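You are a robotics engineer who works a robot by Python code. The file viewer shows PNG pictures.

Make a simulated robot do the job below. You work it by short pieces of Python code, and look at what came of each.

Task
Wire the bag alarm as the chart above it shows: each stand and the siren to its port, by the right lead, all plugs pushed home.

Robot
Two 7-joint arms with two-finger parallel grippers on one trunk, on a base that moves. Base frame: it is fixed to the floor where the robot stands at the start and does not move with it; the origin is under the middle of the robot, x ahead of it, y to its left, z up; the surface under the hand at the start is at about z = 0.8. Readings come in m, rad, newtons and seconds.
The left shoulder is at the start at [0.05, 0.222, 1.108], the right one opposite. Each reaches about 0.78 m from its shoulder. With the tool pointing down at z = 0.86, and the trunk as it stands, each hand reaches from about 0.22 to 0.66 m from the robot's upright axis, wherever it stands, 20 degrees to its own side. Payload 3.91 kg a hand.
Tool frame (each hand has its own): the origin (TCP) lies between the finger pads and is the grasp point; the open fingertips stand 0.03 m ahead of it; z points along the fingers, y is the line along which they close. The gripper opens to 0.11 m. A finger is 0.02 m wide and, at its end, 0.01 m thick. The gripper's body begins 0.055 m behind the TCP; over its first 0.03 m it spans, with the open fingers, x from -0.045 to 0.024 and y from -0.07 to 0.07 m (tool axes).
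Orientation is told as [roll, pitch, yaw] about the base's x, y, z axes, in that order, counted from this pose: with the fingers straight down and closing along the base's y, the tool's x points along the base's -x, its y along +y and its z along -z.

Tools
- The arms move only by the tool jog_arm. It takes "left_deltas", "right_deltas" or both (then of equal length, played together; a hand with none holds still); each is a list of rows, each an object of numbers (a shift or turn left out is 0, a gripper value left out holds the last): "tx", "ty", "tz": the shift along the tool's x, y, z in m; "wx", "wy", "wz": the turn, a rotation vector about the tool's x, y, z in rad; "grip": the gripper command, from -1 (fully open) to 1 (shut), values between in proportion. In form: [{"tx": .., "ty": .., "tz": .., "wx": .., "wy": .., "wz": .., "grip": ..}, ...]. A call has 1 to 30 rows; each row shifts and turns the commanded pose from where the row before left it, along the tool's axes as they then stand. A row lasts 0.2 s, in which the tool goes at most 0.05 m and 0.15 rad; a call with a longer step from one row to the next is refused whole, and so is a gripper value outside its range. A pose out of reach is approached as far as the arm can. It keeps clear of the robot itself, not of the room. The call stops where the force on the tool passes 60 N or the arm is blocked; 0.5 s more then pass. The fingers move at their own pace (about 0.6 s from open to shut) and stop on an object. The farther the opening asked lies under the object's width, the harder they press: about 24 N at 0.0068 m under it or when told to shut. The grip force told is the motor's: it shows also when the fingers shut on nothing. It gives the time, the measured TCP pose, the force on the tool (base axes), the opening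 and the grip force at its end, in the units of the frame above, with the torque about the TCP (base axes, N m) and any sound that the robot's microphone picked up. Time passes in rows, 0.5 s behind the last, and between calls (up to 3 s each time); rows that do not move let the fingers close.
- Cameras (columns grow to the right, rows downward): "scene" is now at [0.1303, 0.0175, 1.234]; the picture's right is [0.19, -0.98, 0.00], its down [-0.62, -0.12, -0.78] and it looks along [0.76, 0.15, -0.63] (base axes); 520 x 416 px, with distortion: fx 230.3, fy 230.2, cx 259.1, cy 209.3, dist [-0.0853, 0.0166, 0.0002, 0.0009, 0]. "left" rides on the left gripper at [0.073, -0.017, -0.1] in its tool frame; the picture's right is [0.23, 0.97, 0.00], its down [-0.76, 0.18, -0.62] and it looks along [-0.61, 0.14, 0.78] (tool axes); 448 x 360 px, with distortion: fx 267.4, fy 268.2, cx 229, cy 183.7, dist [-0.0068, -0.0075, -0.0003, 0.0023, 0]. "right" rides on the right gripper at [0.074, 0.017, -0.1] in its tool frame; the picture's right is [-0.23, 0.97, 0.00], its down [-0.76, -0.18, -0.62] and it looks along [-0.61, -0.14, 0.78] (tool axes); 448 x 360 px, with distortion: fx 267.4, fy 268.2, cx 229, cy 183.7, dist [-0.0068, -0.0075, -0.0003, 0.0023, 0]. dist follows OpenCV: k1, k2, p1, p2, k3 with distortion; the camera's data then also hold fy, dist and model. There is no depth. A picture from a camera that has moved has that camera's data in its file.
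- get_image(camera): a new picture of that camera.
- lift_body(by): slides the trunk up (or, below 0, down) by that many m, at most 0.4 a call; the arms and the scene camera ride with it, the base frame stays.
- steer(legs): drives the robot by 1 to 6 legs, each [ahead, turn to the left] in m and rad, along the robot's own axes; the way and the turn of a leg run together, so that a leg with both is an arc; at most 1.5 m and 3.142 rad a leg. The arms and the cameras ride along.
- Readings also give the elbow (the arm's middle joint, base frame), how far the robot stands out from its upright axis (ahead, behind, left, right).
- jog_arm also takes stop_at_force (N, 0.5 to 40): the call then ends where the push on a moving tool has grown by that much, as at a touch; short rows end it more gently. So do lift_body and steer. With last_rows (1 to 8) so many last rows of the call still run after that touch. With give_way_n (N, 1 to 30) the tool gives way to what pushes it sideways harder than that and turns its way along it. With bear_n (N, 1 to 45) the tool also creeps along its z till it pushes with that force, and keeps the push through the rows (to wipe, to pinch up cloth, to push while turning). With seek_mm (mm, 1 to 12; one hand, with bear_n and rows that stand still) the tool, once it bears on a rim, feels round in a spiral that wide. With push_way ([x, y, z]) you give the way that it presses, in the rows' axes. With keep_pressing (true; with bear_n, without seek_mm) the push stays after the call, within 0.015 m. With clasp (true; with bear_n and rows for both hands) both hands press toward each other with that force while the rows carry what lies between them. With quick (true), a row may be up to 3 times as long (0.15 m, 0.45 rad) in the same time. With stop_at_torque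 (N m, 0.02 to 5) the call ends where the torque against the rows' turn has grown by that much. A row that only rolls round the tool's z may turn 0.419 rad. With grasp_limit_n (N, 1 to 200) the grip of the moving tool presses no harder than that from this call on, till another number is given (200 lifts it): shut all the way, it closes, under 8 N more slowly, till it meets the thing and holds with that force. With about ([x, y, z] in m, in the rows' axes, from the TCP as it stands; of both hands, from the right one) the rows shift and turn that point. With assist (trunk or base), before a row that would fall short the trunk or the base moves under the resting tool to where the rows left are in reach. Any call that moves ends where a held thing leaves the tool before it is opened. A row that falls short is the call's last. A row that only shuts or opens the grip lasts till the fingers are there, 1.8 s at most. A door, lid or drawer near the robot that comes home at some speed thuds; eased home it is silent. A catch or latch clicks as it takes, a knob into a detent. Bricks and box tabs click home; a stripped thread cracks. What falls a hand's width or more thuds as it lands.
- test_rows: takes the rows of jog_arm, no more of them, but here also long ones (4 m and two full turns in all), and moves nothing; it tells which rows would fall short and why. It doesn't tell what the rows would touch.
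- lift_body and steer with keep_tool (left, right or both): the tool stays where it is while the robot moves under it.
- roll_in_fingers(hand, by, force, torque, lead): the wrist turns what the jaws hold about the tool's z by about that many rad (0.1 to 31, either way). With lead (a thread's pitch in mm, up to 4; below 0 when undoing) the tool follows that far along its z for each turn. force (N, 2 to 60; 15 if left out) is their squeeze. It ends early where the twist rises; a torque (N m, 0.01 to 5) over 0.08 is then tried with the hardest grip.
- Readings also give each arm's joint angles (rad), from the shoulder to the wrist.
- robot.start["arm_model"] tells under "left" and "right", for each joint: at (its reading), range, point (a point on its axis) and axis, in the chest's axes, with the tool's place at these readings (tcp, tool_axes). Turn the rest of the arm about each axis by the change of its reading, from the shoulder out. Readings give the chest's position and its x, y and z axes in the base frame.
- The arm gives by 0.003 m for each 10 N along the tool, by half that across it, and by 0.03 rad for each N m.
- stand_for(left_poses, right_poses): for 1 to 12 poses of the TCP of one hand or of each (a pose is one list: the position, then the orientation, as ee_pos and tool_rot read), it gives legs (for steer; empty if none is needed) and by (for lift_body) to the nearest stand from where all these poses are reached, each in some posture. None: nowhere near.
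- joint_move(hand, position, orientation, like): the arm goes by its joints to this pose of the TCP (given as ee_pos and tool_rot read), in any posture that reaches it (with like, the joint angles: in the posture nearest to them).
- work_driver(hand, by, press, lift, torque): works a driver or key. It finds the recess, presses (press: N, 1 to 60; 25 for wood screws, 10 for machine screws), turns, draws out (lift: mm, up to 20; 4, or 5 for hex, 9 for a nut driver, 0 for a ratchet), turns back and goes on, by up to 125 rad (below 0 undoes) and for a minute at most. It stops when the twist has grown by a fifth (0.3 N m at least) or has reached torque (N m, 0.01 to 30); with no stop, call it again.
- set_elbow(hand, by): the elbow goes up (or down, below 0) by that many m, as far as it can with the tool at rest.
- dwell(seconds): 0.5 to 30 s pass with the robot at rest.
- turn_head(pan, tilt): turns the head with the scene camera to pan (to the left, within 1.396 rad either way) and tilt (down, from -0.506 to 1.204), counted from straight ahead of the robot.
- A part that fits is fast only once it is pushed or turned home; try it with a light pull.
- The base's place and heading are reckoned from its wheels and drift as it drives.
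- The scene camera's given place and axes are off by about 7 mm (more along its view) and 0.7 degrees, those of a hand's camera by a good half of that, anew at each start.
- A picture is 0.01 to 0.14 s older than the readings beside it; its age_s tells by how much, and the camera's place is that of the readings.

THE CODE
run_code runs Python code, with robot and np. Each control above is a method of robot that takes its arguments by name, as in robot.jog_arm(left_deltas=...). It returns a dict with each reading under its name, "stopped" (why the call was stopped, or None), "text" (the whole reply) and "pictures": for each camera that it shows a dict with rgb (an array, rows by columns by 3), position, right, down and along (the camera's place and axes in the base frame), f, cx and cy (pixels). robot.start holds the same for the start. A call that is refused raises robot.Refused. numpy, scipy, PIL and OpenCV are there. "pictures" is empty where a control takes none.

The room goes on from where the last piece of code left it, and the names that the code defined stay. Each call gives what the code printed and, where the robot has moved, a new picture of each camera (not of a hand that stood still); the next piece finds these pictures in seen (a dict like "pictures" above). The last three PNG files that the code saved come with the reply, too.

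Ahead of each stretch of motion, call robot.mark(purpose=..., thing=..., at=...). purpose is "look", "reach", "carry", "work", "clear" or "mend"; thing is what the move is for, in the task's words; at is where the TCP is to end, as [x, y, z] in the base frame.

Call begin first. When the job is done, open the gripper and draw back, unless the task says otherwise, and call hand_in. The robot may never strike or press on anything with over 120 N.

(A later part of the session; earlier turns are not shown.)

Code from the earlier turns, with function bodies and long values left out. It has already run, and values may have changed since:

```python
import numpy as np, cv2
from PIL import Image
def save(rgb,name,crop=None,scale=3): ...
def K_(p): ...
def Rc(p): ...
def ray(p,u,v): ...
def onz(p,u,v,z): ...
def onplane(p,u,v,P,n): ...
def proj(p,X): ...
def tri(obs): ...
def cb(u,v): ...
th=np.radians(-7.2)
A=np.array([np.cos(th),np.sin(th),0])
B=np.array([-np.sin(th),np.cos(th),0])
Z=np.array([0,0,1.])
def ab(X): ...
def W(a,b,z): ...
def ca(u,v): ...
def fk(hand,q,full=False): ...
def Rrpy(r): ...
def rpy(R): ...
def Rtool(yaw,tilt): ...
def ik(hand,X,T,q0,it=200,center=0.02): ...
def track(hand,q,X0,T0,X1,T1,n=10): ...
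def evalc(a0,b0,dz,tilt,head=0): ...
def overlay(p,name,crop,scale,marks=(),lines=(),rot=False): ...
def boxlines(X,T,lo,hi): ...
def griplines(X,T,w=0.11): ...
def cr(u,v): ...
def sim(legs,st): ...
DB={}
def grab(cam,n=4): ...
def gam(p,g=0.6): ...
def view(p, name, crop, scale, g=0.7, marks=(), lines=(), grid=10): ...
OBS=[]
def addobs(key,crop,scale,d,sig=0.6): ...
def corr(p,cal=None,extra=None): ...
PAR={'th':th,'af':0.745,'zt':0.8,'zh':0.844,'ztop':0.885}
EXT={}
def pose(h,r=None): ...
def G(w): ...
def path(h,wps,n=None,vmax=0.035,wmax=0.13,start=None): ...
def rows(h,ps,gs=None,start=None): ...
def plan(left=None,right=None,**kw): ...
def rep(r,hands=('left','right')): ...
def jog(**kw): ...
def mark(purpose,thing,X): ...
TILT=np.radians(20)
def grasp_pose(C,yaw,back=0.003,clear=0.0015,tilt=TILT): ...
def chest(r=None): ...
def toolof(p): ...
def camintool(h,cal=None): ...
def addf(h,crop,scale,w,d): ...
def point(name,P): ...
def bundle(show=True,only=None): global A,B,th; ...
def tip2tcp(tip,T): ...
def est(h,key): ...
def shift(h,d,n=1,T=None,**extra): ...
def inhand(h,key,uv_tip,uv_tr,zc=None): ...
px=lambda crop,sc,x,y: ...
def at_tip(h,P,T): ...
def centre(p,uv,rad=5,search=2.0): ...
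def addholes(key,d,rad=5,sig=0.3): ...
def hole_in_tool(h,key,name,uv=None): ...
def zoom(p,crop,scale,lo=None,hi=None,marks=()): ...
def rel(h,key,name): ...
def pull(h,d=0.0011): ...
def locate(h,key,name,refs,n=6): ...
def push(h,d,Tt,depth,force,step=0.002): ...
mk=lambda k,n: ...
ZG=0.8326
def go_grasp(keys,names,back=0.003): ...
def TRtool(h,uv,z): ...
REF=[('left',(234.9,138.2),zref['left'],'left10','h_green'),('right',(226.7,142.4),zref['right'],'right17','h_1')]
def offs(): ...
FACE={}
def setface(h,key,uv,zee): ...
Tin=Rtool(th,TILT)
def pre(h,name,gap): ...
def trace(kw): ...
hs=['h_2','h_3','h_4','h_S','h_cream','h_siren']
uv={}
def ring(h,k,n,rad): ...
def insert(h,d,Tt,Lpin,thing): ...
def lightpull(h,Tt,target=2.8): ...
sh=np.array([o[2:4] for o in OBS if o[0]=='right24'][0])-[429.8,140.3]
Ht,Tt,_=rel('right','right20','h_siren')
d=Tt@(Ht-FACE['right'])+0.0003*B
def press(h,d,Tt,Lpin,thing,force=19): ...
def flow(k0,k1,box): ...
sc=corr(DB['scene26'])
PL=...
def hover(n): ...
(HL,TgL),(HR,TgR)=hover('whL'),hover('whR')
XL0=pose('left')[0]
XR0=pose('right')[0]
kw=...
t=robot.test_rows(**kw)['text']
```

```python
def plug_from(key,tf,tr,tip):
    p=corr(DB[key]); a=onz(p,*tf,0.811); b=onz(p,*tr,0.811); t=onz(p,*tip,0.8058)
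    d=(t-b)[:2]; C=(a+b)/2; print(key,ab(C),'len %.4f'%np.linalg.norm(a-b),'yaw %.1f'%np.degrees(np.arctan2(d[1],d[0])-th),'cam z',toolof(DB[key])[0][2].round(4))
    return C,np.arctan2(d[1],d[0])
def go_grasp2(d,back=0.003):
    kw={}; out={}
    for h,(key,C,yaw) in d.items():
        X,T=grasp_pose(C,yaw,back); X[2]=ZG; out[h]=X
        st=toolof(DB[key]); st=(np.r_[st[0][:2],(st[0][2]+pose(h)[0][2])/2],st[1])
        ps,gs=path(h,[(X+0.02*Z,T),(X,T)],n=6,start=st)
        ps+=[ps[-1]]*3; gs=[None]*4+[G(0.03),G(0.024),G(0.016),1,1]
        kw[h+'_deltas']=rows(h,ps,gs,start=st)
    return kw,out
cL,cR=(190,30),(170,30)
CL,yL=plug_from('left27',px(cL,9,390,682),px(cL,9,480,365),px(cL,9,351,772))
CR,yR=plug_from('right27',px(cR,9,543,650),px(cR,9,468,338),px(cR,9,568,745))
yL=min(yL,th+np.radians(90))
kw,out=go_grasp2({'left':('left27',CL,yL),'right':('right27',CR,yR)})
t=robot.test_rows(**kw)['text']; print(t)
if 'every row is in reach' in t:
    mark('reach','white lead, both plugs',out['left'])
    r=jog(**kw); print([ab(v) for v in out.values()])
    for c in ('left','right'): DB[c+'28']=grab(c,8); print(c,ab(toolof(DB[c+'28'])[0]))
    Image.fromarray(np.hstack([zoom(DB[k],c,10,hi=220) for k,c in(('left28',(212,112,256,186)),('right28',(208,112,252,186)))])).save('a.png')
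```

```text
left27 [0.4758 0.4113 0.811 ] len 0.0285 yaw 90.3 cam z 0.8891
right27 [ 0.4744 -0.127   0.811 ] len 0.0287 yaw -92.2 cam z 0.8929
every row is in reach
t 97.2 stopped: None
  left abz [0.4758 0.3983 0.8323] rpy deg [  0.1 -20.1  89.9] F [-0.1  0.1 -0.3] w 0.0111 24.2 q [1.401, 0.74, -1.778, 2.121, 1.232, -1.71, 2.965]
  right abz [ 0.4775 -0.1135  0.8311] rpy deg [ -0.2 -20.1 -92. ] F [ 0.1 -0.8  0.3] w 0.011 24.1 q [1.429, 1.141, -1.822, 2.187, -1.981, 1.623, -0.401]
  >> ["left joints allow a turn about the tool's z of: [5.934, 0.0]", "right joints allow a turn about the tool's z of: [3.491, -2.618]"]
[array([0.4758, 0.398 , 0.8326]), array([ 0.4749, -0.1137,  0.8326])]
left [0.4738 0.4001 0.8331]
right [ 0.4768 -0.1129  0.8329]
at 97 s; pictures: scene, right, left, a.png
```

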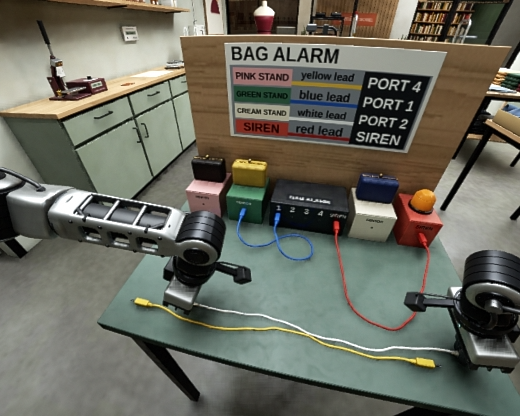

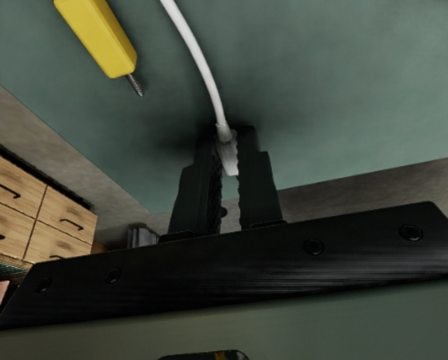

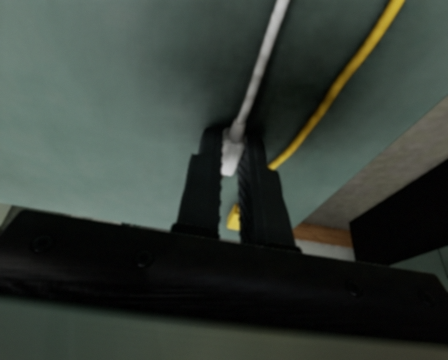

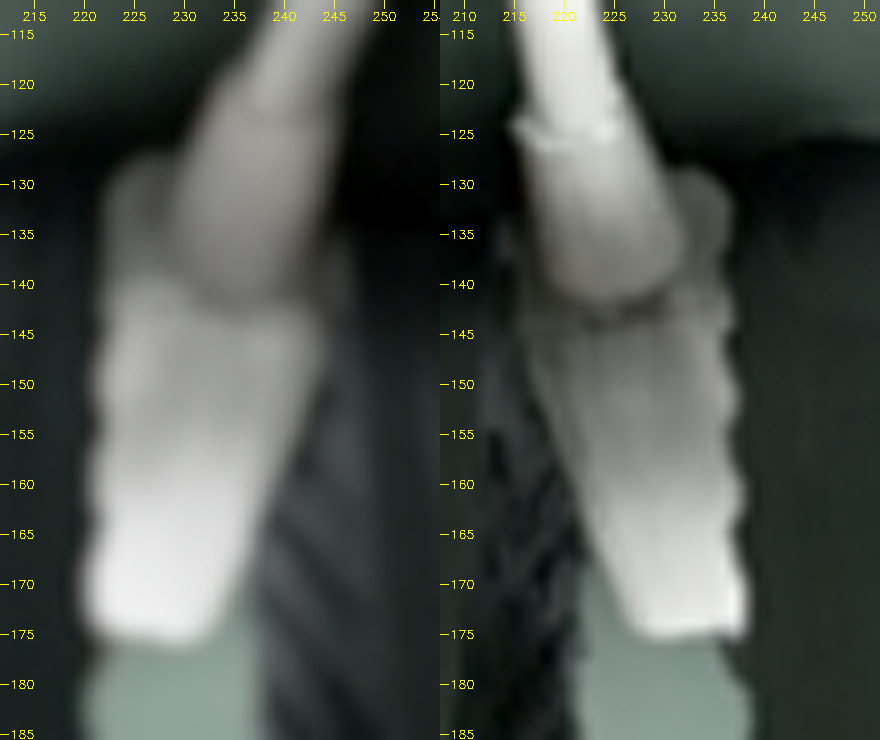

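```python
REF.append(('left',(232.8,145.5),0.8324,'left22','h_S'))
OF=offs()
def setface2(h,uv,z):
    tr=TRtool(h,uv,z); FACE[h]=tr*[1,0,1]+OF[h]*[1,0.7,1]; print(h,'tr',tr,'face',FACE[h])
INH={'left':((233.0,145.0),0.8327),'right':((227.3,145.2),0.8323)}
for h in INH: setface2(h,*INH[h])
Tin=Rtool(th,TILT)
XL=pre('left','h_2',0.021); XR=pre('right','h_cream',0.021)
XL0=pose('left')[0]; XR0=pose('right')[0]
kw=plan(left=[(XL0+0.035*Z-0.015*B+0.015*A,Rtool(th+np.radians(82),TILT)),(W(0.58,0.29,0.895),Rtool(th+np.radians(38),TILT)),(XL-0.025*A+0.004*Z,Tin),(XL,Tin)],
        right=[(XR0+0.035*Z+0.015*B+0.015*A,Rtool(th-np.radians(82),TILT)),(W(0.58,-0.035,0.895),Rtool(th-np.radians(38),TILT)),(XR-0.025*A+0.004*Z,Tin),(XR,Tin)])
o=trace(kw); print(len(o['left']),np.linalg.norm(np.array(o['left'])-o['right'],axis=1).round(3))
t=robot.test_rows(**kw)['text']; print(t)
if 'every row is in reach' in t:
    mark('carry','white lead, plugs to port 2 and the cream stand',XL)
    r=jog(**kw); print(ab(XL),ab(XR))
    for c in ('left','right'): DB[c+'29']=grab(c,8)
    view(DB['left29'],'b.png',(0,40,448,260),3.4,grid=20,g=0.5,marks=list(proj(corr(DB['left29']),[point(k,PAR) for k in hs[:4]])))
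    view(DB['right29'],'c.png',(0,40,448,260),3.4,grid=20,g=0.5,marks=list(proj(corr(DB['right29']),[point(k,PAR) for k in hs[2:]])))
```

```text
left left10 along 0.0272 up -0.0050 y -0.0001
right right17 along 0.0281 up -0.0056 y 0.0000
left left22 along 0.0285 up -0.0056 y 0.0004
left tr [ 0.0073 -0.0005  0.0211] face [-0.017   0.0001  0.0356]
right tr [0.0064 0.0007 0.021 ] face [-0.0181  0.      0.0358]
17 [0.523 0.502 0.481 0.458 0.435 0.411 0.387 0.364 0.341 0.317 0.291 0.265
 0.241 0.221 0.208 0.205 0.206]
every row is in reach
t 101.1 stopped: None
  left abz [0.6924 0.2207 0.8726] rpy deg [  0.3 -20.2  -0.1] F [ 0.2 -0.4  0.8] w 0.0111 24.0 q [1.52, 0.202, -1.691, 1.316, 1.229, -1.283, 1.159]
  right abz [0.6884 0.015  0.8757] rpy deg [  0.2 -20.1  -0.4] F [-0.6  0.1 -0.8] w 0.011 23.7 q [1.555, 0.71, -1.731, 1.611, -1.888, 1.203, -2.124]
  >> ["left joints allow a turn about the tool's z of: [4.189, -1.92]", "right joints allow a turn about the tool's z of: [5.76, -0.873]"]
[0.6909 0.2208 0.8746] [0.6899 0.0145 0.8744]
at 101 s; pictures: scene, right, left, b.png, c.png
```

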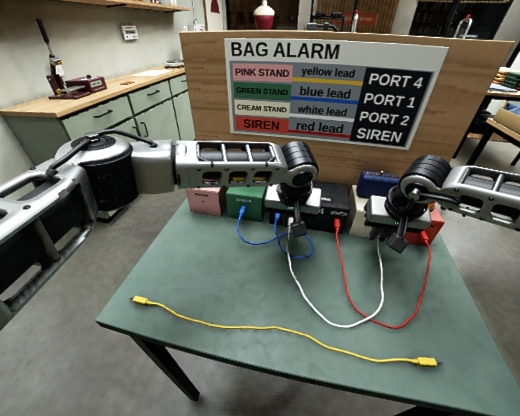

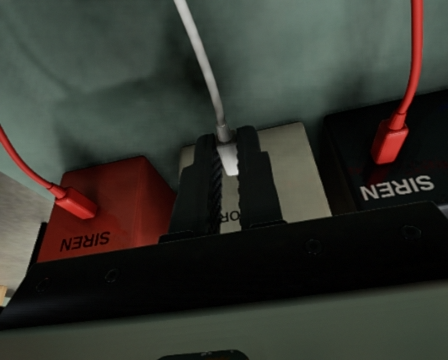

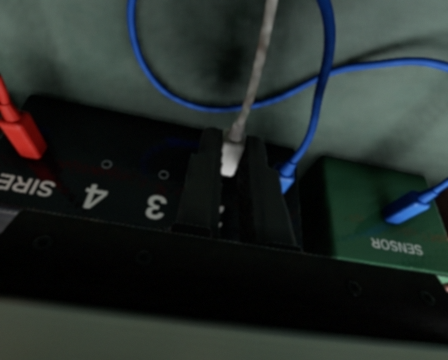

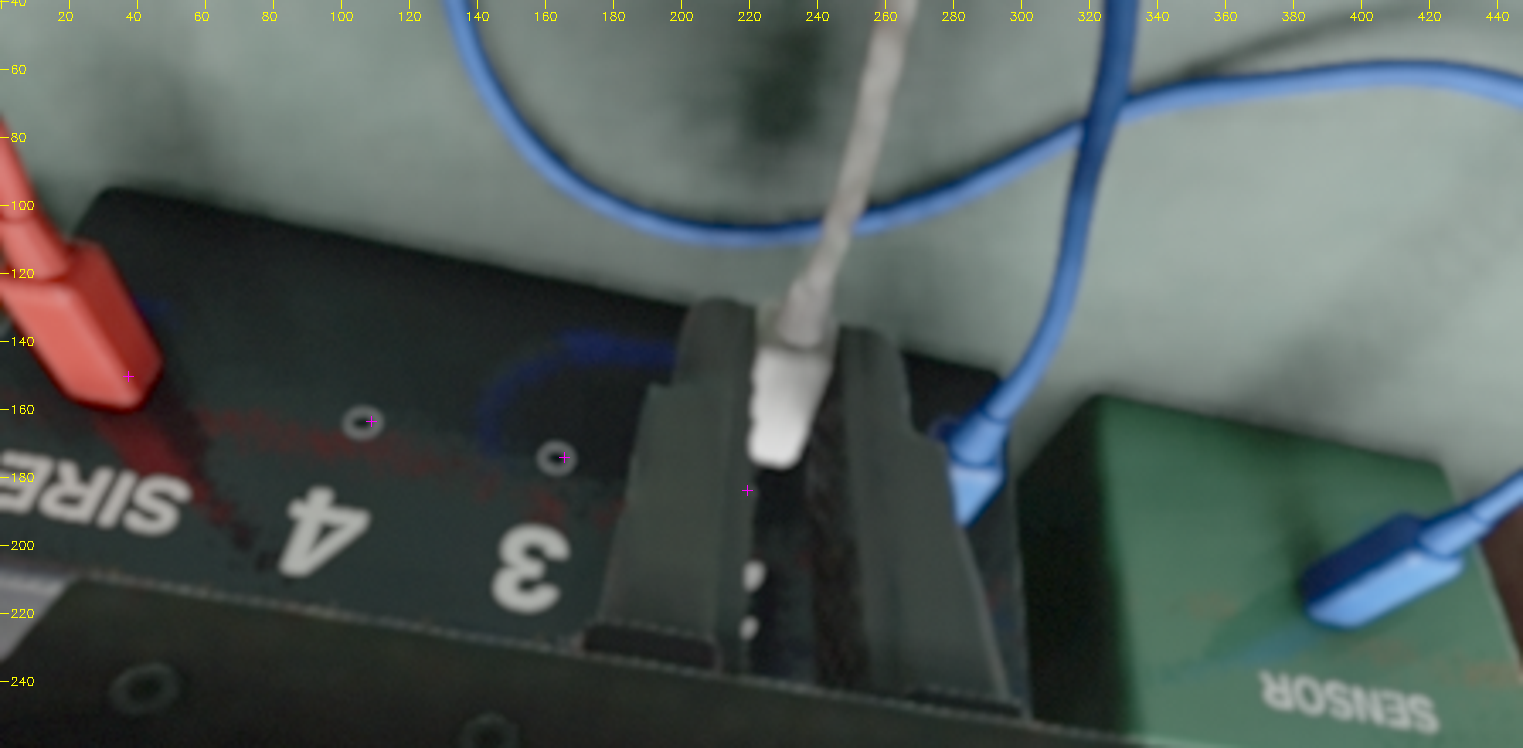

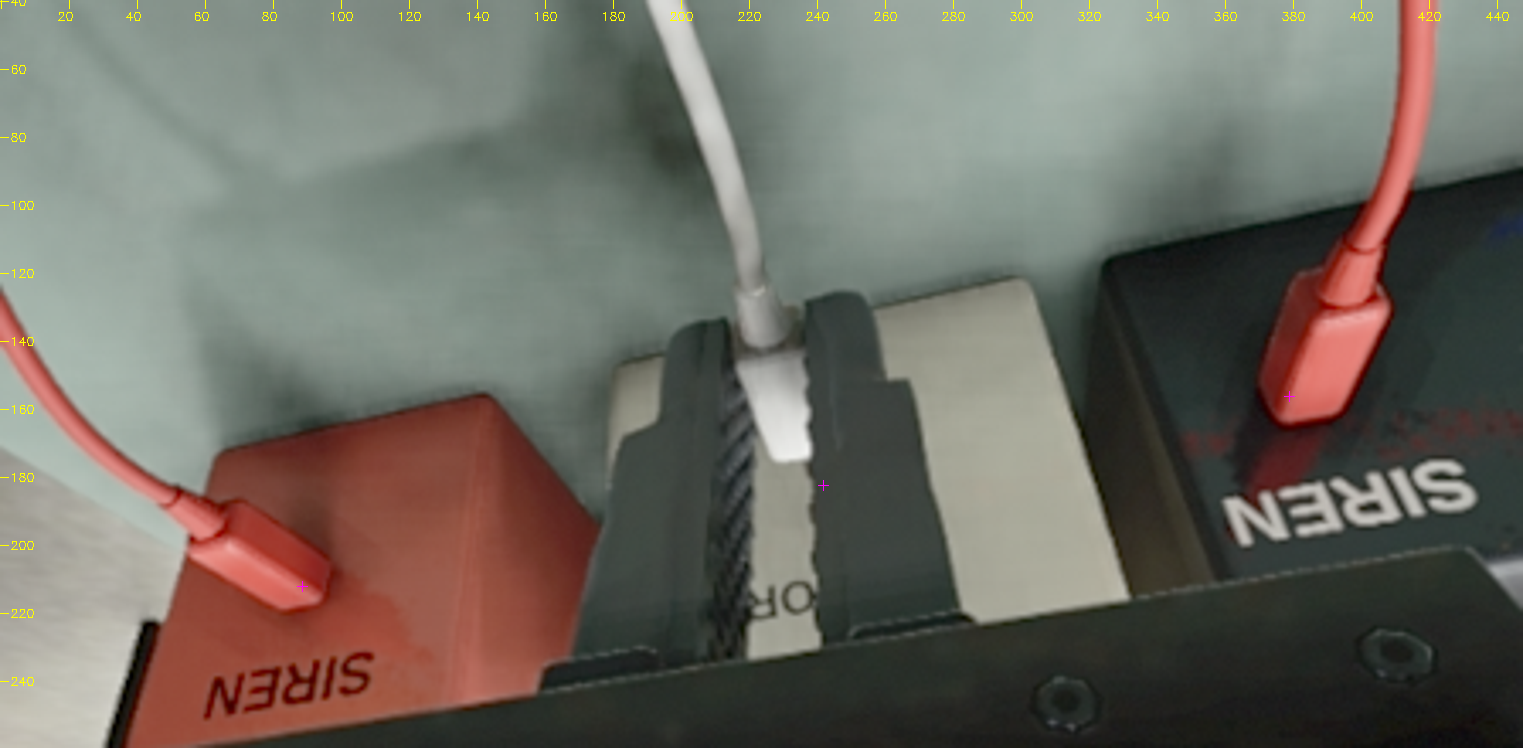

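```python
_point2=point
def point(name,P):
    k,n=name.split('_',1)
    if k=='x':
        t=P['th'];A_=np.array([np.cos(t),np.sin(t),0]);B_=np.array([-np.sin(t),np.cos(t),0])
        return P['af']*A_+P['e_xb'+n]*B_+P['e_xz'+n]*Z
    return _point2(name,P)
def newx(name,key,uv):
    X=ab(onplane(corr(DB[key],None,EXT.get(key)),*uv,W(PAR['af'],0,0),A)); n=name[2:]
    PAR['e_xb'+n],PAR['e_xz'+n]=X[1],X[2]
newx('x_creamO','left20',px((0,40),3.4,146,496)); newx('x_boxN','right6',px((60,60),4,1119,568))
addholes('left20',{'x_creamO':px((0,40),3.4,146,496)},rad=6)
addholes('right20',{'x_creamO':px((0,40),3.4,1476,454)},rad=6)
addholes('right29',{'x_creamO':px((0,40),3.4,797,598)},rad=4.6)
addholes('right6',{'x_boxN':px((60,60),4,1119,568)},rad=6.5,sig=0.4)
addholes('right29',{'x_boxN':px((0,40),3.4,1252,518)},rad=7.5,sig=0.4)
addobs('right29',(0,40),3.4,{'B_sirenR':(215,451),'B_sirenL':(487,391),'B_creamR':(615,364),'B_creamL':(1025,274),'B_boxR':(1099,259)},0.8)
addholes('left29',{'h_4':px((0,40),3.4,362,422),'h_3':px((0,40),3.4,556,457)},rad=7)
addobs('left29',(0,40),3.4,{'B_boxR':(106,184),'B_greenR':(1097,393),'B_greenL':(1443,464)},1.2)
OBS[:]=[o for o in OBS if o[0] not in('right24','left23','left7','right14') and not(o[0]=='left20' and o[1]=='B_boxR')]
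bundle(only=[])
OF=offs()
for h in INH: setface2(h,*INH[h])
for h,k,n in(('left','left29','h_2'),('right','right29','h_cream')):
    Ht,Tt,uv[h]=rel(h,k,n); print(h,uv[h].round(1),'face->hole',ab(Tt@(Ht-FACE[h])),np.degrees(rpy(Tt)-[0,0,th]).round(2),EXT[k])
Image.fromarray(np.hstack([zoom(DB['left29'],(210,135,250,215),10,hi=90,marks=ring('left','left29','h_2',0.0027)),zoom(DB['right29'],(212,135,252,215),10,hi=200,marks=ring('right','right29','h_cream',0.002))])).save('a.png')
```

```text
left20 x_creamO [ 43.7 184.9] q 0.01 pred [ 43.5 186.6]
right20 x_creamO [431.5 174.5] q 0.01 pred [428.5 173.5]
right29 x_creamO [234.2 216.3] q 0.70 pred [231.  215.8]
right6 x_boxN [340.5 200.5] q 0.01 pred [339.1 202.3]
right29 x_boxN [368.9 191.9] q 0.01 pred [365.3 192.3]
left29 h_4 [106.1 164. ] q 0.05 pred [108.7 163.5]
left29 h_3 [163.2 174.4] q 0.04 pred [165.5 173.9]
cost 94.8 n 290
th=-0.1290(1.0) af=0.7400(0.3) zt=0.8016(0.5) zh=0.8471(0.5) ztop=0.8861(0.6) b_pink=0.4698(1.0) b_green=0.3503(0.8) b_1=0.2569(0.7) b_2=0.2208(0.7) b_3=0.1845(0.7) b_S=0.1053(0.8) b_cream=0.0147(0.8) b_siren=-0.1057(1.1) b_4=0.1483(0.7) Lb=0.0277(0.4) Wb=0.0096(0.6) Lp=0.0148(0.6) fw=0.0095(0.1) fz=0.0307(0.6) fy=0.0011(0.2)
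scene [ 0.0029 -0.0013  0.001   0.0017 -0.0097 -0.0005]
left [-0.0012 -0.0026  0.0005  0.0009 -0.0032  0.0053]
right [ 0.0002 -0.0003 -0.0031 -0.0052  0.0002 -0.0025]
  resid right29 B_boxR [ 2.  -0.6]
left left10 along 0.0269 up -0.0049 y -0.0001
right right17 along 0.0280 up -0.0055 y 0.0001
left left22 along 0.0283 up -0.0054 y 0.0003
left tr [ 0.0071 -0.0003  0.0211] face [-0.017   0.0001  0.0354]
right tr [0.0063 0.0006 0.021 ] face [-0.0182  0.0001  0.0358]
left [217.5 184.4] face->hole [0.021  0.0001 0.0002] [  0.27 -20.16  -0.09] [-0.      0.0011 -0.0004 -0.0006 -0.0009 -0.0001]
right [243.7 183.1] face->hole [ 0.0226  0.0012 -0.0012] [  0.18 -19.97  -0.44] [-0.0005 -0.0008 -0.0005 -0.0006  0.001   0.0001]
at 101 s; pictures: a.png
```

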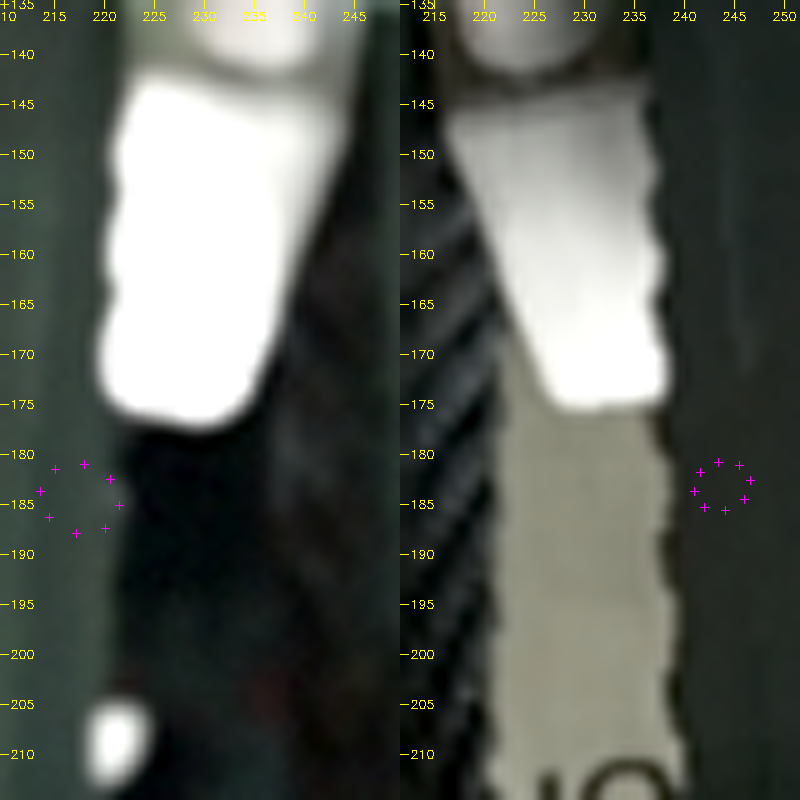

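```python
def insert(h,d,Tt,Lpin,thing):
    da,db,dz=ab(d); X0=pose(h)[0]
    mark('work',thing,X0+d)
    free=da-Lpin
    rw=shift(h,0.4*free*A+db*B+dz*Z,1,Tt)+shift(h,0.3*free*A,1,Tt); L=0.3*free+0.006
    rw+=shift(h,L*A,int(np.ceil(L/0.002)),Tt)
    r=jog(**{h+'_deltas':rw},stop_at_force=10)
    mv=ab(pose(h)[0]-X0); F=ab(np.array(r[h+'_ft_force'])); print('stage 1 moved',mv,'in by %.4f'%(mv[0]-free))
    if (r['stopped'] or F[0]<-6) and mv[0]-free<0.003: return False
    L=da-mv[0]+0.009+(F[0]*0.00045)
    r=jog(**{h+'_deltas':shift(h,L*A,int(np.ceil(L/0.002)),Tt)},stop_at_force=float(19+min(0,F[0])))
    print('stage 2 moved',ab(pose(h)[0]-X0),'of',round(da,4))
    return 'snap' in r['text'] or 'click' in r['text']
Ht,Tt,_=rel('left','left29','h_2')
ok=insert('left',Tt@(Ht-FACE['left']),Tt,0.012,'white lead, left plug into port 2'); print(ok)
Ht,Tt=locate('left','left30','h_2',['h_4','h_3'])
print('face->hole',ab(Tt@(Ht-FACE['left'])))
if ok:
    r=lightpull('left',Tt)
    DB['left31']=grab('left',6); print([centre(DB[k],[o[2:4] for o in OBS if o[0]=='left30' and o[1]=='h_3'][0],7)[0] for k in('left30','left31')])
Image.fromarray(np.hstack([zoom(DB[k],(210,125,250,195),10,hi=200) for k in('left29','left30')])).save('a.png')
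```

```text
t 102.9 stopped: None
  left abz [0.7061 0.2206 0.8735] rpy deg [  0.3 -20.    0.1] F [-3.3 -1.4  0.7] w 0.0111 24.0 q [1.513, 0.176, -1.681, 1.237, 1.243, -1.274, 1.107]
  >> ["left joints allow a turn about the tool's z of: [4.014, -1.92]"]
stage 1 moved [ 0.0136 -0.      0.0009] in by 0.0046
t 105.3 stopped: stopped in row 8 (left hand): the force on the tool changed by as much as was asked; the commanded pose now lies on the row's line, as far along as the tool got
  left abz [0.713  0.2206 0.8744] rpy deg [  0.1 -19.6  -0.1] F [-4.   0.6  1.6] w 0.0111 23.5 q [1.515, 0.155, -1.689, 1.182, 1.265, -1.258, 1.068]
  >> ["left joints allow a turn about the tool's z of: [4.014, -2.618]", 'heard: snap', "stopped in row 8 (left hand): the force on the tool changed by as much as was asked; the commanded pose now lies on the row's line, as far along as the tool got"]
stage 2 moved [ 0.0206 -0.0001  0.0018] of 0.021
True
left30 h_4 [100.8 143.5] q 0.03 pred [101.  144.3]
left30 h_3 [164.  155.6] q 0.03 pred [164.7 156.7]
[224.3 167.5] hole in tool [-0.017   0.0004  0.0347] TCP->hole [ 0.0276  0.0004 -0.027 ]
face->hole [-0.0003  0.0004  0.0007]
t 107.4 stopped: stopped in row 8 (left hand): the force on the tool changed by as much as was asked; the commanded pose now lies on the row's line, as far along as the tool got
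  left abz [0.7125 0.2207 0.874 ] rpy deg [ -0.1 -20.3   0.2] F [-0.3 -0.8 -0.1] w 0.0111 23.5 q [1.513, 0.164, -1.691, 1.201, 1.248, -1.251, 1.089]
  >> ["left joints allow a turn about the tool's z of: [4.014, -2.618]", "stopped in row 8 (left hand): the force on the tool changed by as much as was asked; the commanded pose now lies on the row's line, as far along as the tool got"]
[array([163.9855, 155.6098]), array([163.8855, 155.6098])]
at 107 s; pictures: scene, left, a.png
```

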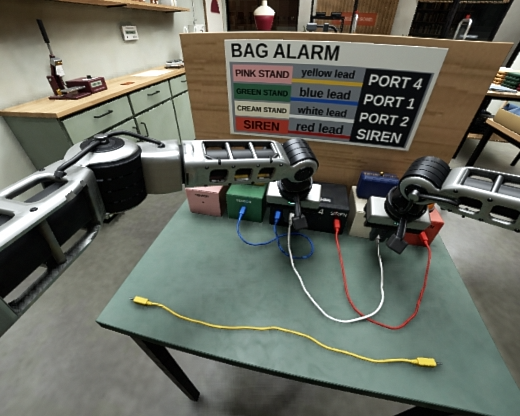

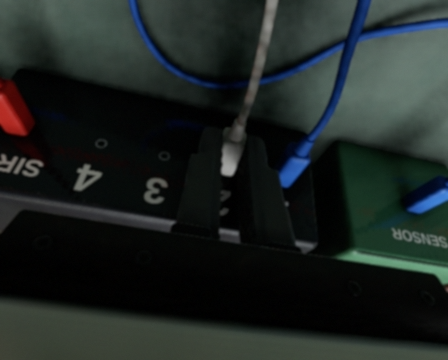

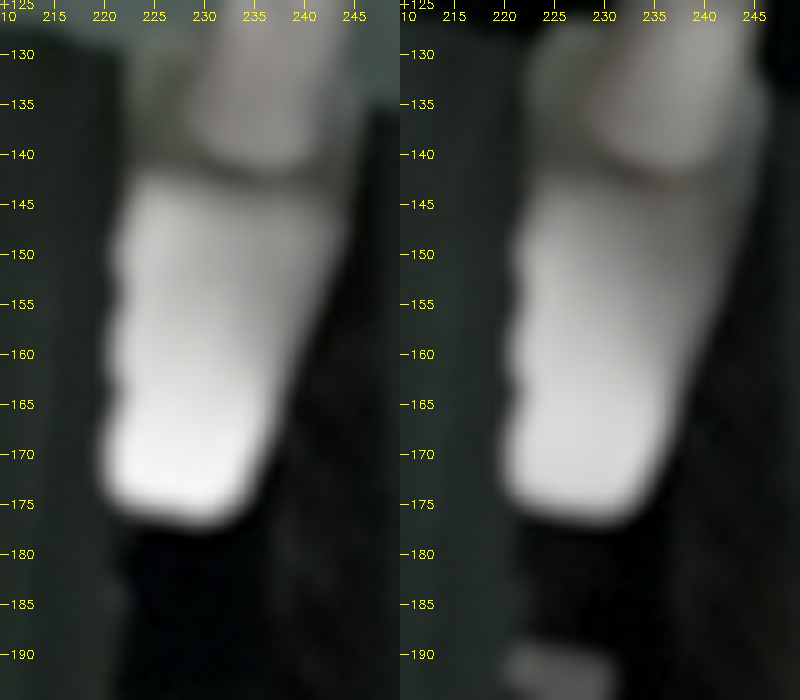

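```python
mark('clear','white lead, left plug',pose('left')[0])
r=jog(left_deltas=[{'grip':G(0.026)}])
DB['right32']=grab('right',6)
sh=centre(DB['right32'],(368.9,191.9),7.5)[0]-[368.9,191.9]; print('shift',sh)
if np.abs(sh).max()<0.6:
    Ht,Tt,_=rel('right','right29','h_cream')
    ok=insert('right',Tt@(Ht-FACE['right']),Tt,0.012,'white lead, right plug into the cream stand'); print(ok)
    DB['right33']=grab('right',6)
    if ok:
        r=lightpull('right',Tt)
        DB['right34']=grab('right',6); print('stand shift',flow('right33','right34',(270,90,330,140)),'plug shift',flow('right33','right34',(214,130,246,182)))
    view(DB['right33'],'c.png',(150,60,448,240),5,grid=20,g=0.6,marks=list(proj(corr(DB['right33']),[point(k,PAR) for k in ('h_cream','x_creamO','x_boxN')])))
```

```text
t 107.9 stopped: None
  left abz [0.7127 0.2209 0.874 ] rpy deg [  0.1 -20.3   0.2] F [ 0.7  1.  -0.6] w 0.0261 0.0 q [1.513, 0.164, -1.691, 1.201, 1.25, -1.251, 1.089]
  >> ["left joints allow a turn about the tool's z of: [4.014, -2.618]"]
shift [-0.3 -0.7]
at 108 s; pictures: scene, left
```

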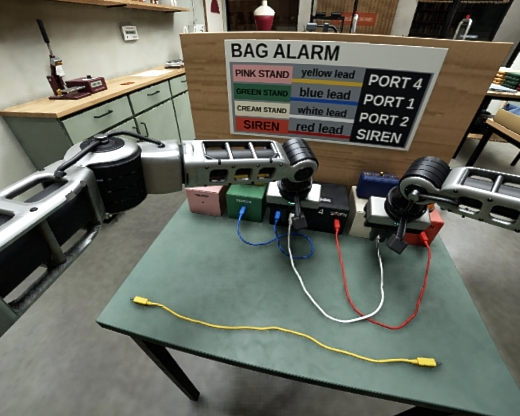

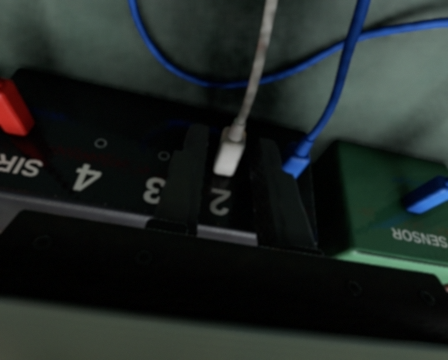

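```python
print(flow('right29','right32',(270,100,340,150)),flow('right29','right32',(50,150,150,250)))
_,_,uvh=rel('right','right29','h_cream')
Ht,Tt,_=hole_in_tool('right','right29','h_cream',uvh+sh)
d=Tt@(Ht-FACE['right']); print(ab(d))
ok=insert('right',d,Tt,0.012,'white lead, right plug into the cream stand'); print(ok)
DB['right33']=grab('right',6)
if ok:
    r=lightpull('right',Tt)
    DB['right34']=grab('right',6); print('stand shift',flow('right33','right34',(270,90,330,140)),'plug shift',flow('right33','right34',(214,130,246,182)))
view(DB['right33'],'c.png',(150,60,448,240),5,grid=20,g=0.6,marks=list(proj(corr(DB['right33']),[point(k,PAR) for k in ('h_cream','x_creamO','x_boxN')])))
```

```text
[-0.26 -0.11] [ 0.2  -0.52]
[ 0.0226  0.001  -0.0018]
t 109.6 stopped: None
  right abz [0.704  0.0154 0.8724] rpy deg [  0.2 -19.7  -0.2] F [-2.1  0.7 -2.5] w 0.011 23.9 q [1.545, 0.67, -1.726, 1.527, -1.868, 1.189, -2.173]
  >> ["right joints allow a turn about the tool's z of: [5.76, -0.873]"]
stage 1 moved [ 0.0156  0.0006 -0.0033] in by 0.0050
t 111.9 stopped: stopped in row 8 (right hand): the force on the tool changed by as much as was asked; the commanded pose now lies on the row's line, as far along as the tool got
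  right abz [0.7109 0.0154 0.874 ] rpy deg [  0.2 -19.2   0. ] F [-4.2  0.4  1.6] w 0.011 24.1 q [1.541, 0.651, -1.719, 1.48, -1.85, 1.19, -2.208]
  >> ["right joints allow a turn about the tool's z of: [5.76, -0.698]", 'heard: snap', "stopped in row 8 (right hand): the force on the tool changed by as much as was asked; the commanded pose now lies on the row's line, as far along as the tool got"]
stage 2 moved [ 0.0225  0.0006 -0.0017] of 0.0226
True
t 114.0 stopped: stopped in row 8 (right hand): the force on the tool changed by as much as was asked; the commanded pose now lies on the row's line, as far along as the tool got
  right abz [0.7104 0.0155 0.8735] rpy deg [  0.2 -20.1  -0.2] F [ 0.8  1.3 -2.2] w 0.011 23.7 q [1.539, 0.658, -1.721, 1.499, -1.869, 1.182, -2.19]
  >> ["right joints allow a turn about the tool's z of: [5.76, -0.873]", "stopped in row 8 (right hand): the force on the tool changed by as much as was asked; the commanded pose now lies on the row's line, as far along as the tool got"]
stand shift [-0.06 -0.62] plug shift [-0.12  0.04]
at 114 s; pictures: scene, right, c.png
```

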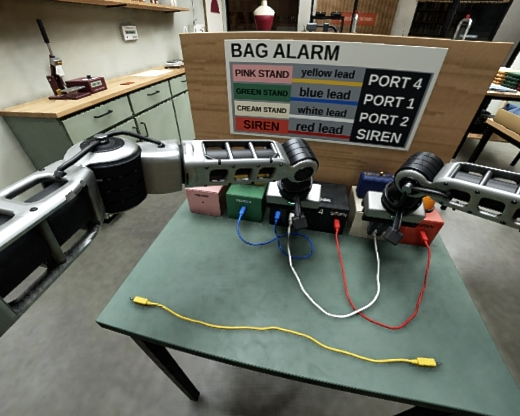

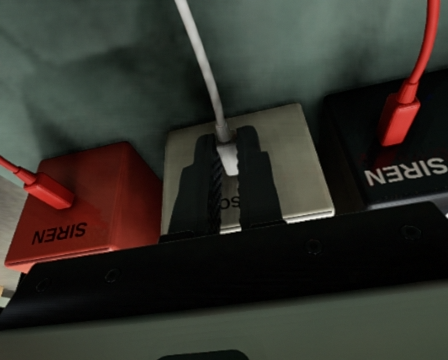

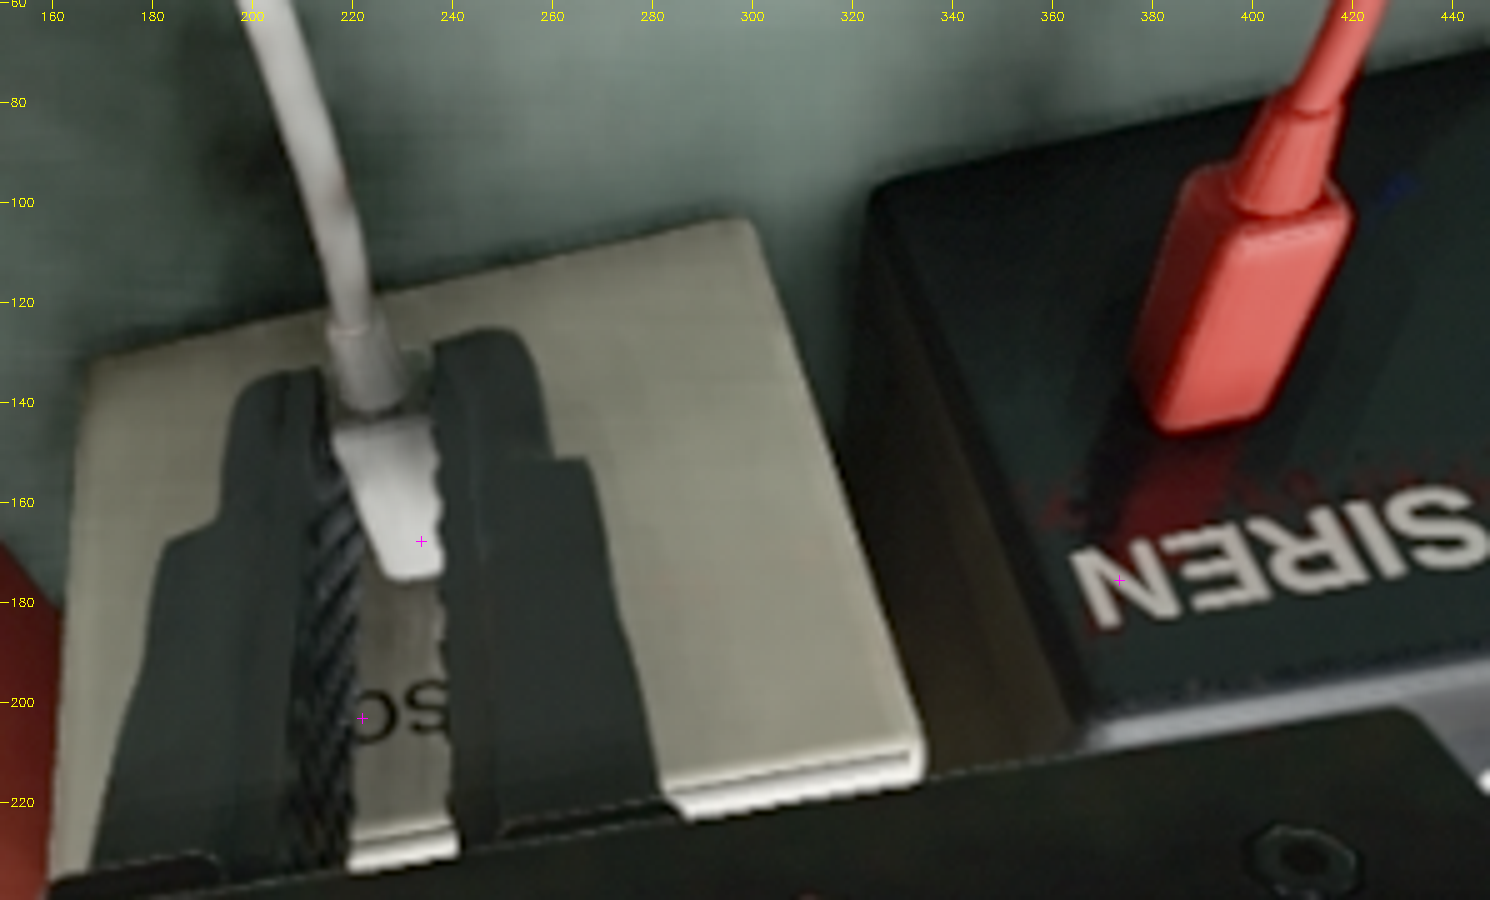

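```python
mark('clear','white lead, right plug',pose('right')[0]+0.03*Z)
r=jog(right_deltas=[{'grip':G(0.034)}])
(HL,TgL),(HR,TgR)=hover('yeL'),hover('yeR')
XL0=pose('left')[0]; XR0=pose('right')[0]
kw=plan(left=[(XL0+0.03*Z-0.008*A,Tin),(W(0.59,0.35,0.92),Rtool(th+np.radians(42),TILT),G(0.034)),(HL,TgL)],
        right=[(XR0+0.03*Z-0.008*A,Tin),(W(0.58,-0.015,0.915),Rtool(th-np.radians(42),TILT)),(HR,TgR)])
t=robot.test_rows(**kw)['text']; print(len(kw['left_deltas']),t)
if 'every row is in reach' in t:
    mark('reach','yellow lead, both plugs',HL)
    r=jog(**kw); print(ab(HL),ab(HR))
    for c in ('left','right','scene'): DB[c+'35']=grab(c,6)
    view(DB['left35'],'b.png',(190,30,290,130),9,grid=10,g=1)
    view(DB['right35'],'c.png',(170,30,270,130),9,grid=10,g=1)
```

```text
t 114.5 stopped: None
  right abz [0.7101 0.0142 0.8726] rpy deg [  0.2 -20.   -0.1] F [ 0.4 -1.1 -0.2] w 0.0342 0.1 q [1.539, 0.661, -1.721, 1.503, -1.869, 1.182, -2.189]
  >> ["right joints allow a turn about the tool's z of: [5.76, -0.873]"]
17 every row is in reach
t 118.4 stopped: None
  left abz [0.4495 0.4821 0.8871] rpy deg [ -0.3 -19.9  90.1] F [-0.2  0.6  0.5] w 0.0339 0.1 q [1.546, 1.101, -1.726, 2.32, 1.311, -1.772, 2.768]
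  right abz [ 0.4491 -0.0318  0.8878] rpy deg [  0.4 -20.2 -90.1] F [-1.   0.7 -0.2] w 0.0342 0.2 q [1.529, 0.923, -1.714, 2.349, -1.758, 1.812, -0.112]
  >> ["left joints allow a turn about the tool's z of: [5.76, -0.175]", "right joints allow a turn about the tool's z of: [3.142, -2.793]"]
[0.4508 0.4819 0.8876] [ 0.4493 -0.0345  0.8876]
at 118 s; pictures: scene, right, left, b.png, c.png
```

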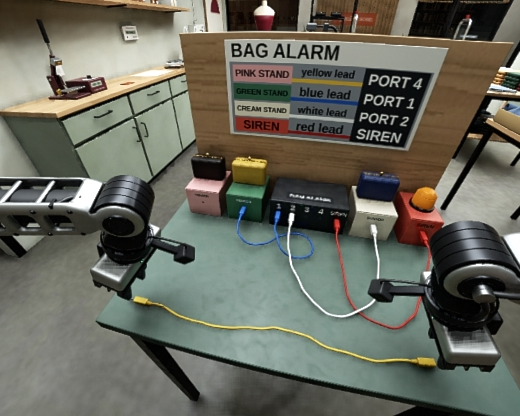

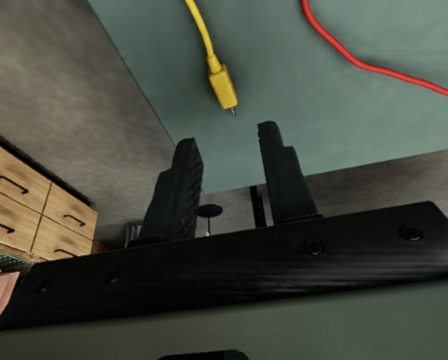

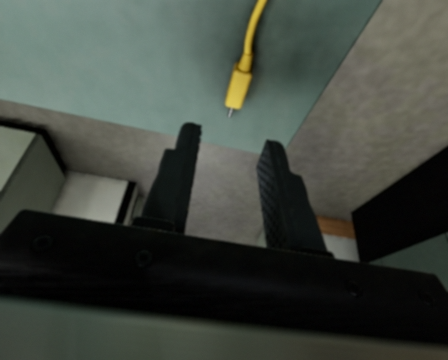

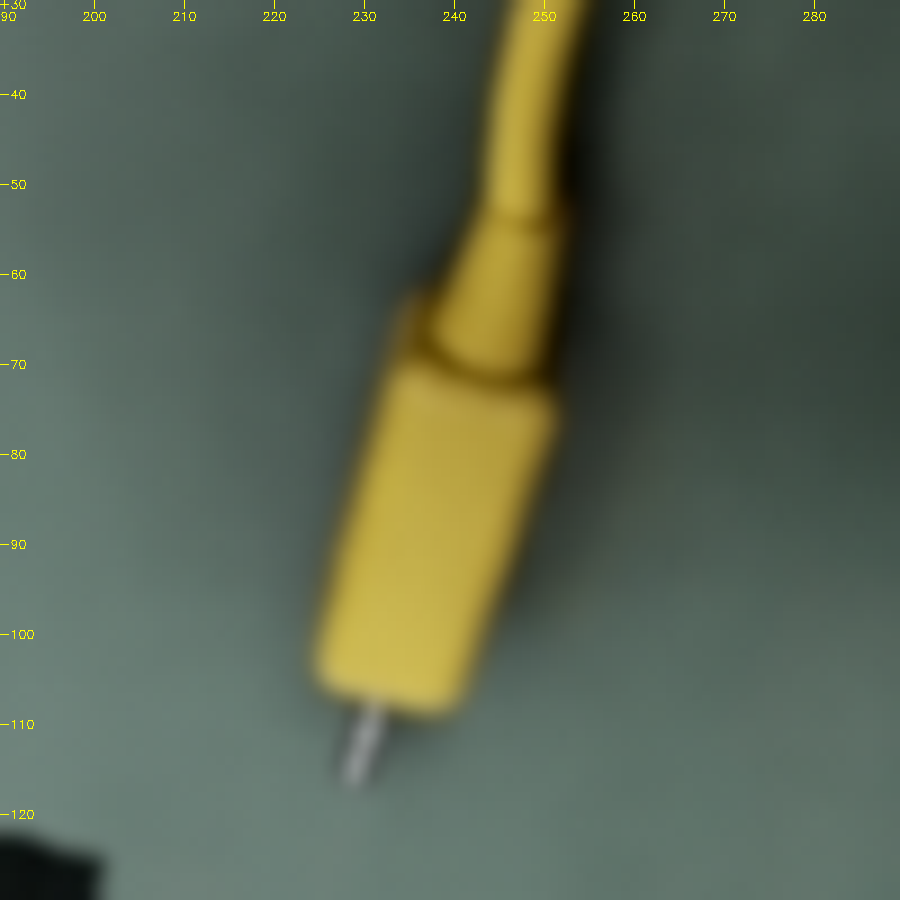

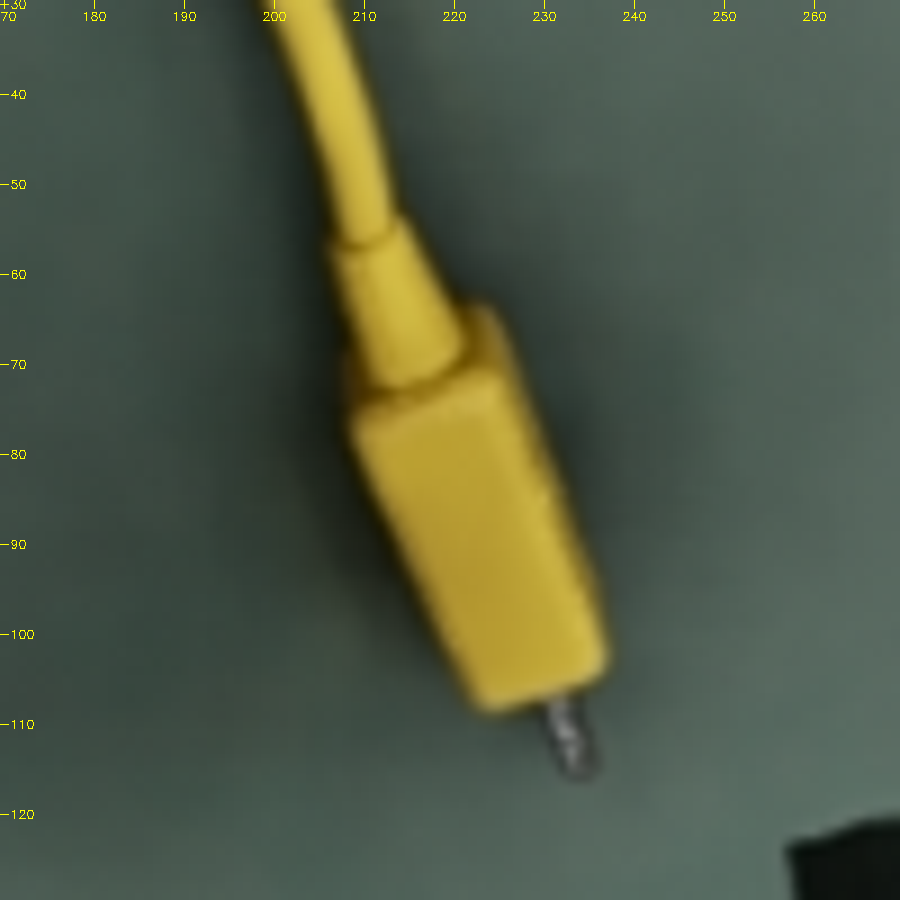

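```python
CL,yL=plug_from('left35',px(cL,9,385,705),px(cL,9,476,398),px(cL,9,351,791))
CR,yR=plug_from('right35',px(cR,9,545,698),px(cR,9,430,405),px(cR,9,584,783))
kw,out=go_grasp2({'left':('left35',CL,yL),'right':('right35',CR,yR)})
t=robot.test_rows(**kw)['text']; print(t)
if 'every row is in reach' in t:
    mark('reach','yellow lead, both plugs',out['left'])
    r=jog(**kw); print([ab(v) for v in out.values()])
    for c in ('left','right'): DB[c+'36']=grab(c,8); print(c,ab(toolof(DB[c+'36'])[0]))
    Image.fromarray(np.hstack([zoom(DB[k],c,10,hi=200) for k,c in(('left36',(212,112,256,186)),('right36',(208,112,252,186)))])).save('a.png')
```

```text
left35 [0.4495 0.4925 0.811 ] len 0.0281 yaw 90.6 cam z 0.8878
right35 [ 0.4492 -0.0466  0.811 ] len 0.0284 yaw -86.1 cam z 0.8891
every row is in reach
t 120.9 stopped: None
  left abz [0.4503 0.4811 0.8323] rpy deg [  0.  -20.1  90.6] F [ 0.3 -0.4  0.9] w 0.0108 23.7 q [1.41, 1.066, -1.796, 2.26, 1.154, -1.674, 2.798]
  right abz [ 0.449  -0.0328  0.8315] rpy deg [  0.1 -19.9 -86.3] F [0.9 0.1 0.8] w 0.0111 24.0 q [1.405, 0.908, -1.808, 2.306, -1.957, 1.714, -0.164]
  >> ["left joints allow a turn about the tool's z of: [5.934, -0.175]", "right joints allow a turn about the tool's z of: [3.316, -2.967]"]
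[array([0.4497, 0.4793, 0.8326]), array([ 0.4483, -0.0334,  0.8326])]
left [0.4507 0.4806 0.832 ]
right [ 0.4485 -0.035   0.8326]
at 121 s; pictures: scene, right, left, a.png
```

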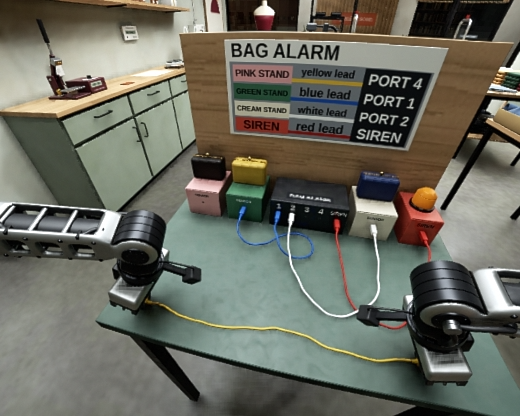

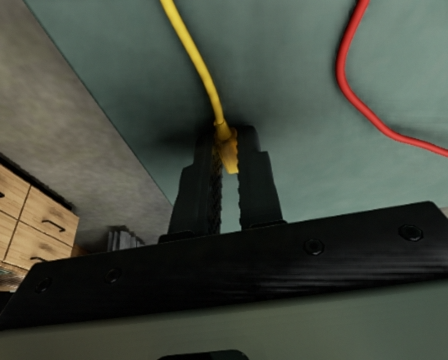

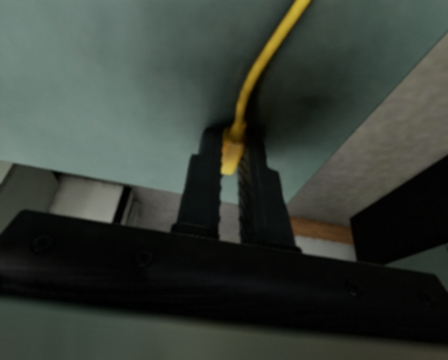

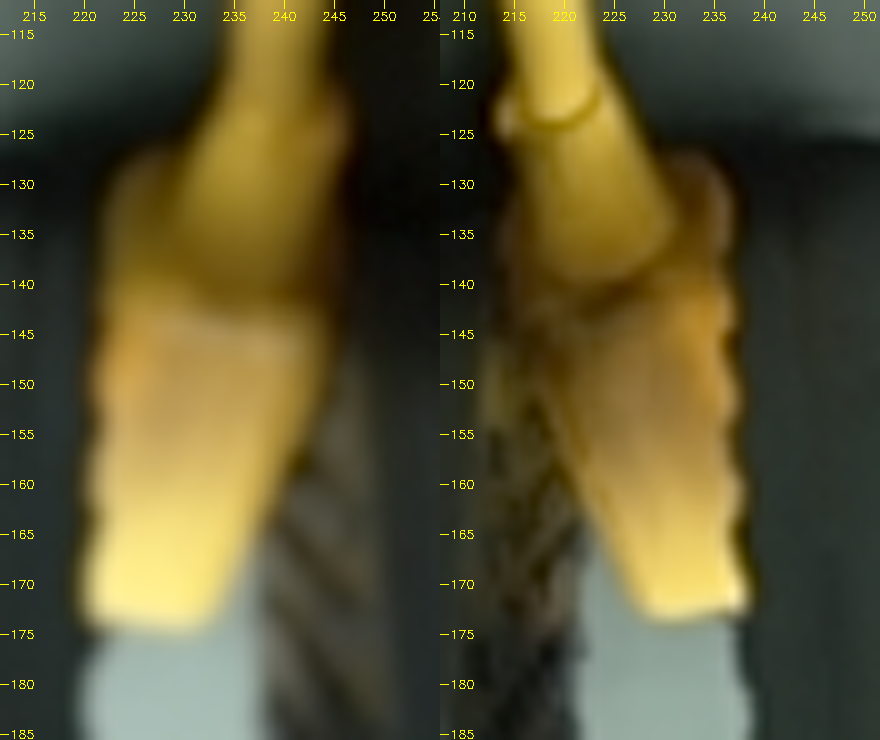

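```python
REF.append(('left',(233.0,145.0),0.8327,'left30','h_2'))
OF=offs()
INH={'left':((233.2,144.2),0.8323),'right':((226.9,143.5),0.8322)}
for h in INH: setface2(h,*INH[h])
Tin=Rtool(th,TILT)
XL=pre('left','h_pink',0.022)-0.0035*B; XR=pre('right','h_4',0.021)
XL0=pose('left')[0]; XR0=pose('right')[0]
kw=plan(left=[(XL0+0.04*Z-0.008*B+0.015*A,Rtool(th+np.radians(82),TILT)),(W(0.58,0.465,0.905),Rtool(th+np.radians(38),TILT)),(XL-0.025*A+0.005*Z,Tin),(XL,Tin)],
        right=[(XR0+0.045*Z+0.025*B+0.012*A,Rtool(th-np.radians(80),TILT)),(W(0.57,0.105,0.915),Rtool(th-np.radians(38),TILT)),(XR-0.025*A+0.008*Z,Tin),(XR,Tin)])
o=trace(kw); print(len(o['left']),np.linalg.norm(np.array(o['left'])-o['right'],axis=1).round(3))
t=robot.test_rows(**kw)['text']; print(t)
if 'every row is in reach' in t:
    mark('carry','yellow lead, plugs to the pink stand and port 4',XL)
    r=jog(**kw); print(ab(XL),ab(XR))
    for c in ('left','right'): DB[c+'37']=grab(c,8)
    view(DB['left37'],'b.png',(0,40,448,260),3.4,grid=20,g=0.5,marks=list(proj(corr(DB['left37']),[point(k,PAR) for k in ('h_pink','h_green')])))
    view(DB['right37'],'c.png',(0,40,448,260),3.4,grid=20,g=0.5,marks=list(proj(corr(DB['right37']),[point(k,PAR) for k in hs[:5]+['x_boxN','x_creamO']])))
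```

```text
left left10 along 0.0269 up -0.0049 y -0.0001
right right17 along 0.0280 up -0.0055 y 0.0001
left left22 along 0.0282 up -0.0054 y 0.0004
left left30 along 0.0273 up -0.0045 y 0.0004
left tr [ 0.008  -0.0004  0.0204] face [-0.0161  0.0002  0.0344]
right tr [0.0076 0.0007 0.0204] face [-0.0168  0.0001  0.0352]
17 [0.525 0.506 0.488 0.468 0.447 0.426 0.406 0.389 0.374 0.363 0.352 0.341
 0.331 0.324 0.319 0.317 0.318]
every row is in reach
t 124.9 stopped: None
  left abz [0.6903 0.4661 0.8729] rpy deg [ -0.1 -19.9   0.2] F [ 0.   0.5 -1.1] w 0.0108 23.9 q [1.536, 0.829, -1.719, 1.529, 1.318, -1.133, 0.75]
  right abz [0.6897 0.1501 0.8743] rpy deg [  0.2 -19.7   0.1] F [-0.9 -1.1  0. ] w 0.0111 23.9 q [1.531, 0.326, -1.707, 1.417, -1.909, 1.278, -1.951]
  >> ["left joints allow a turn about the tool's z of: [3.665, -2.269]", "right joints allow a turn about the tool's z of: [5.411, -1.047]"]
[0.6911 0.4662 0.8739] [0.6912 0.1483 0.8744]
at 125 s; pictures: scene, right, left, b.png, c.png
```

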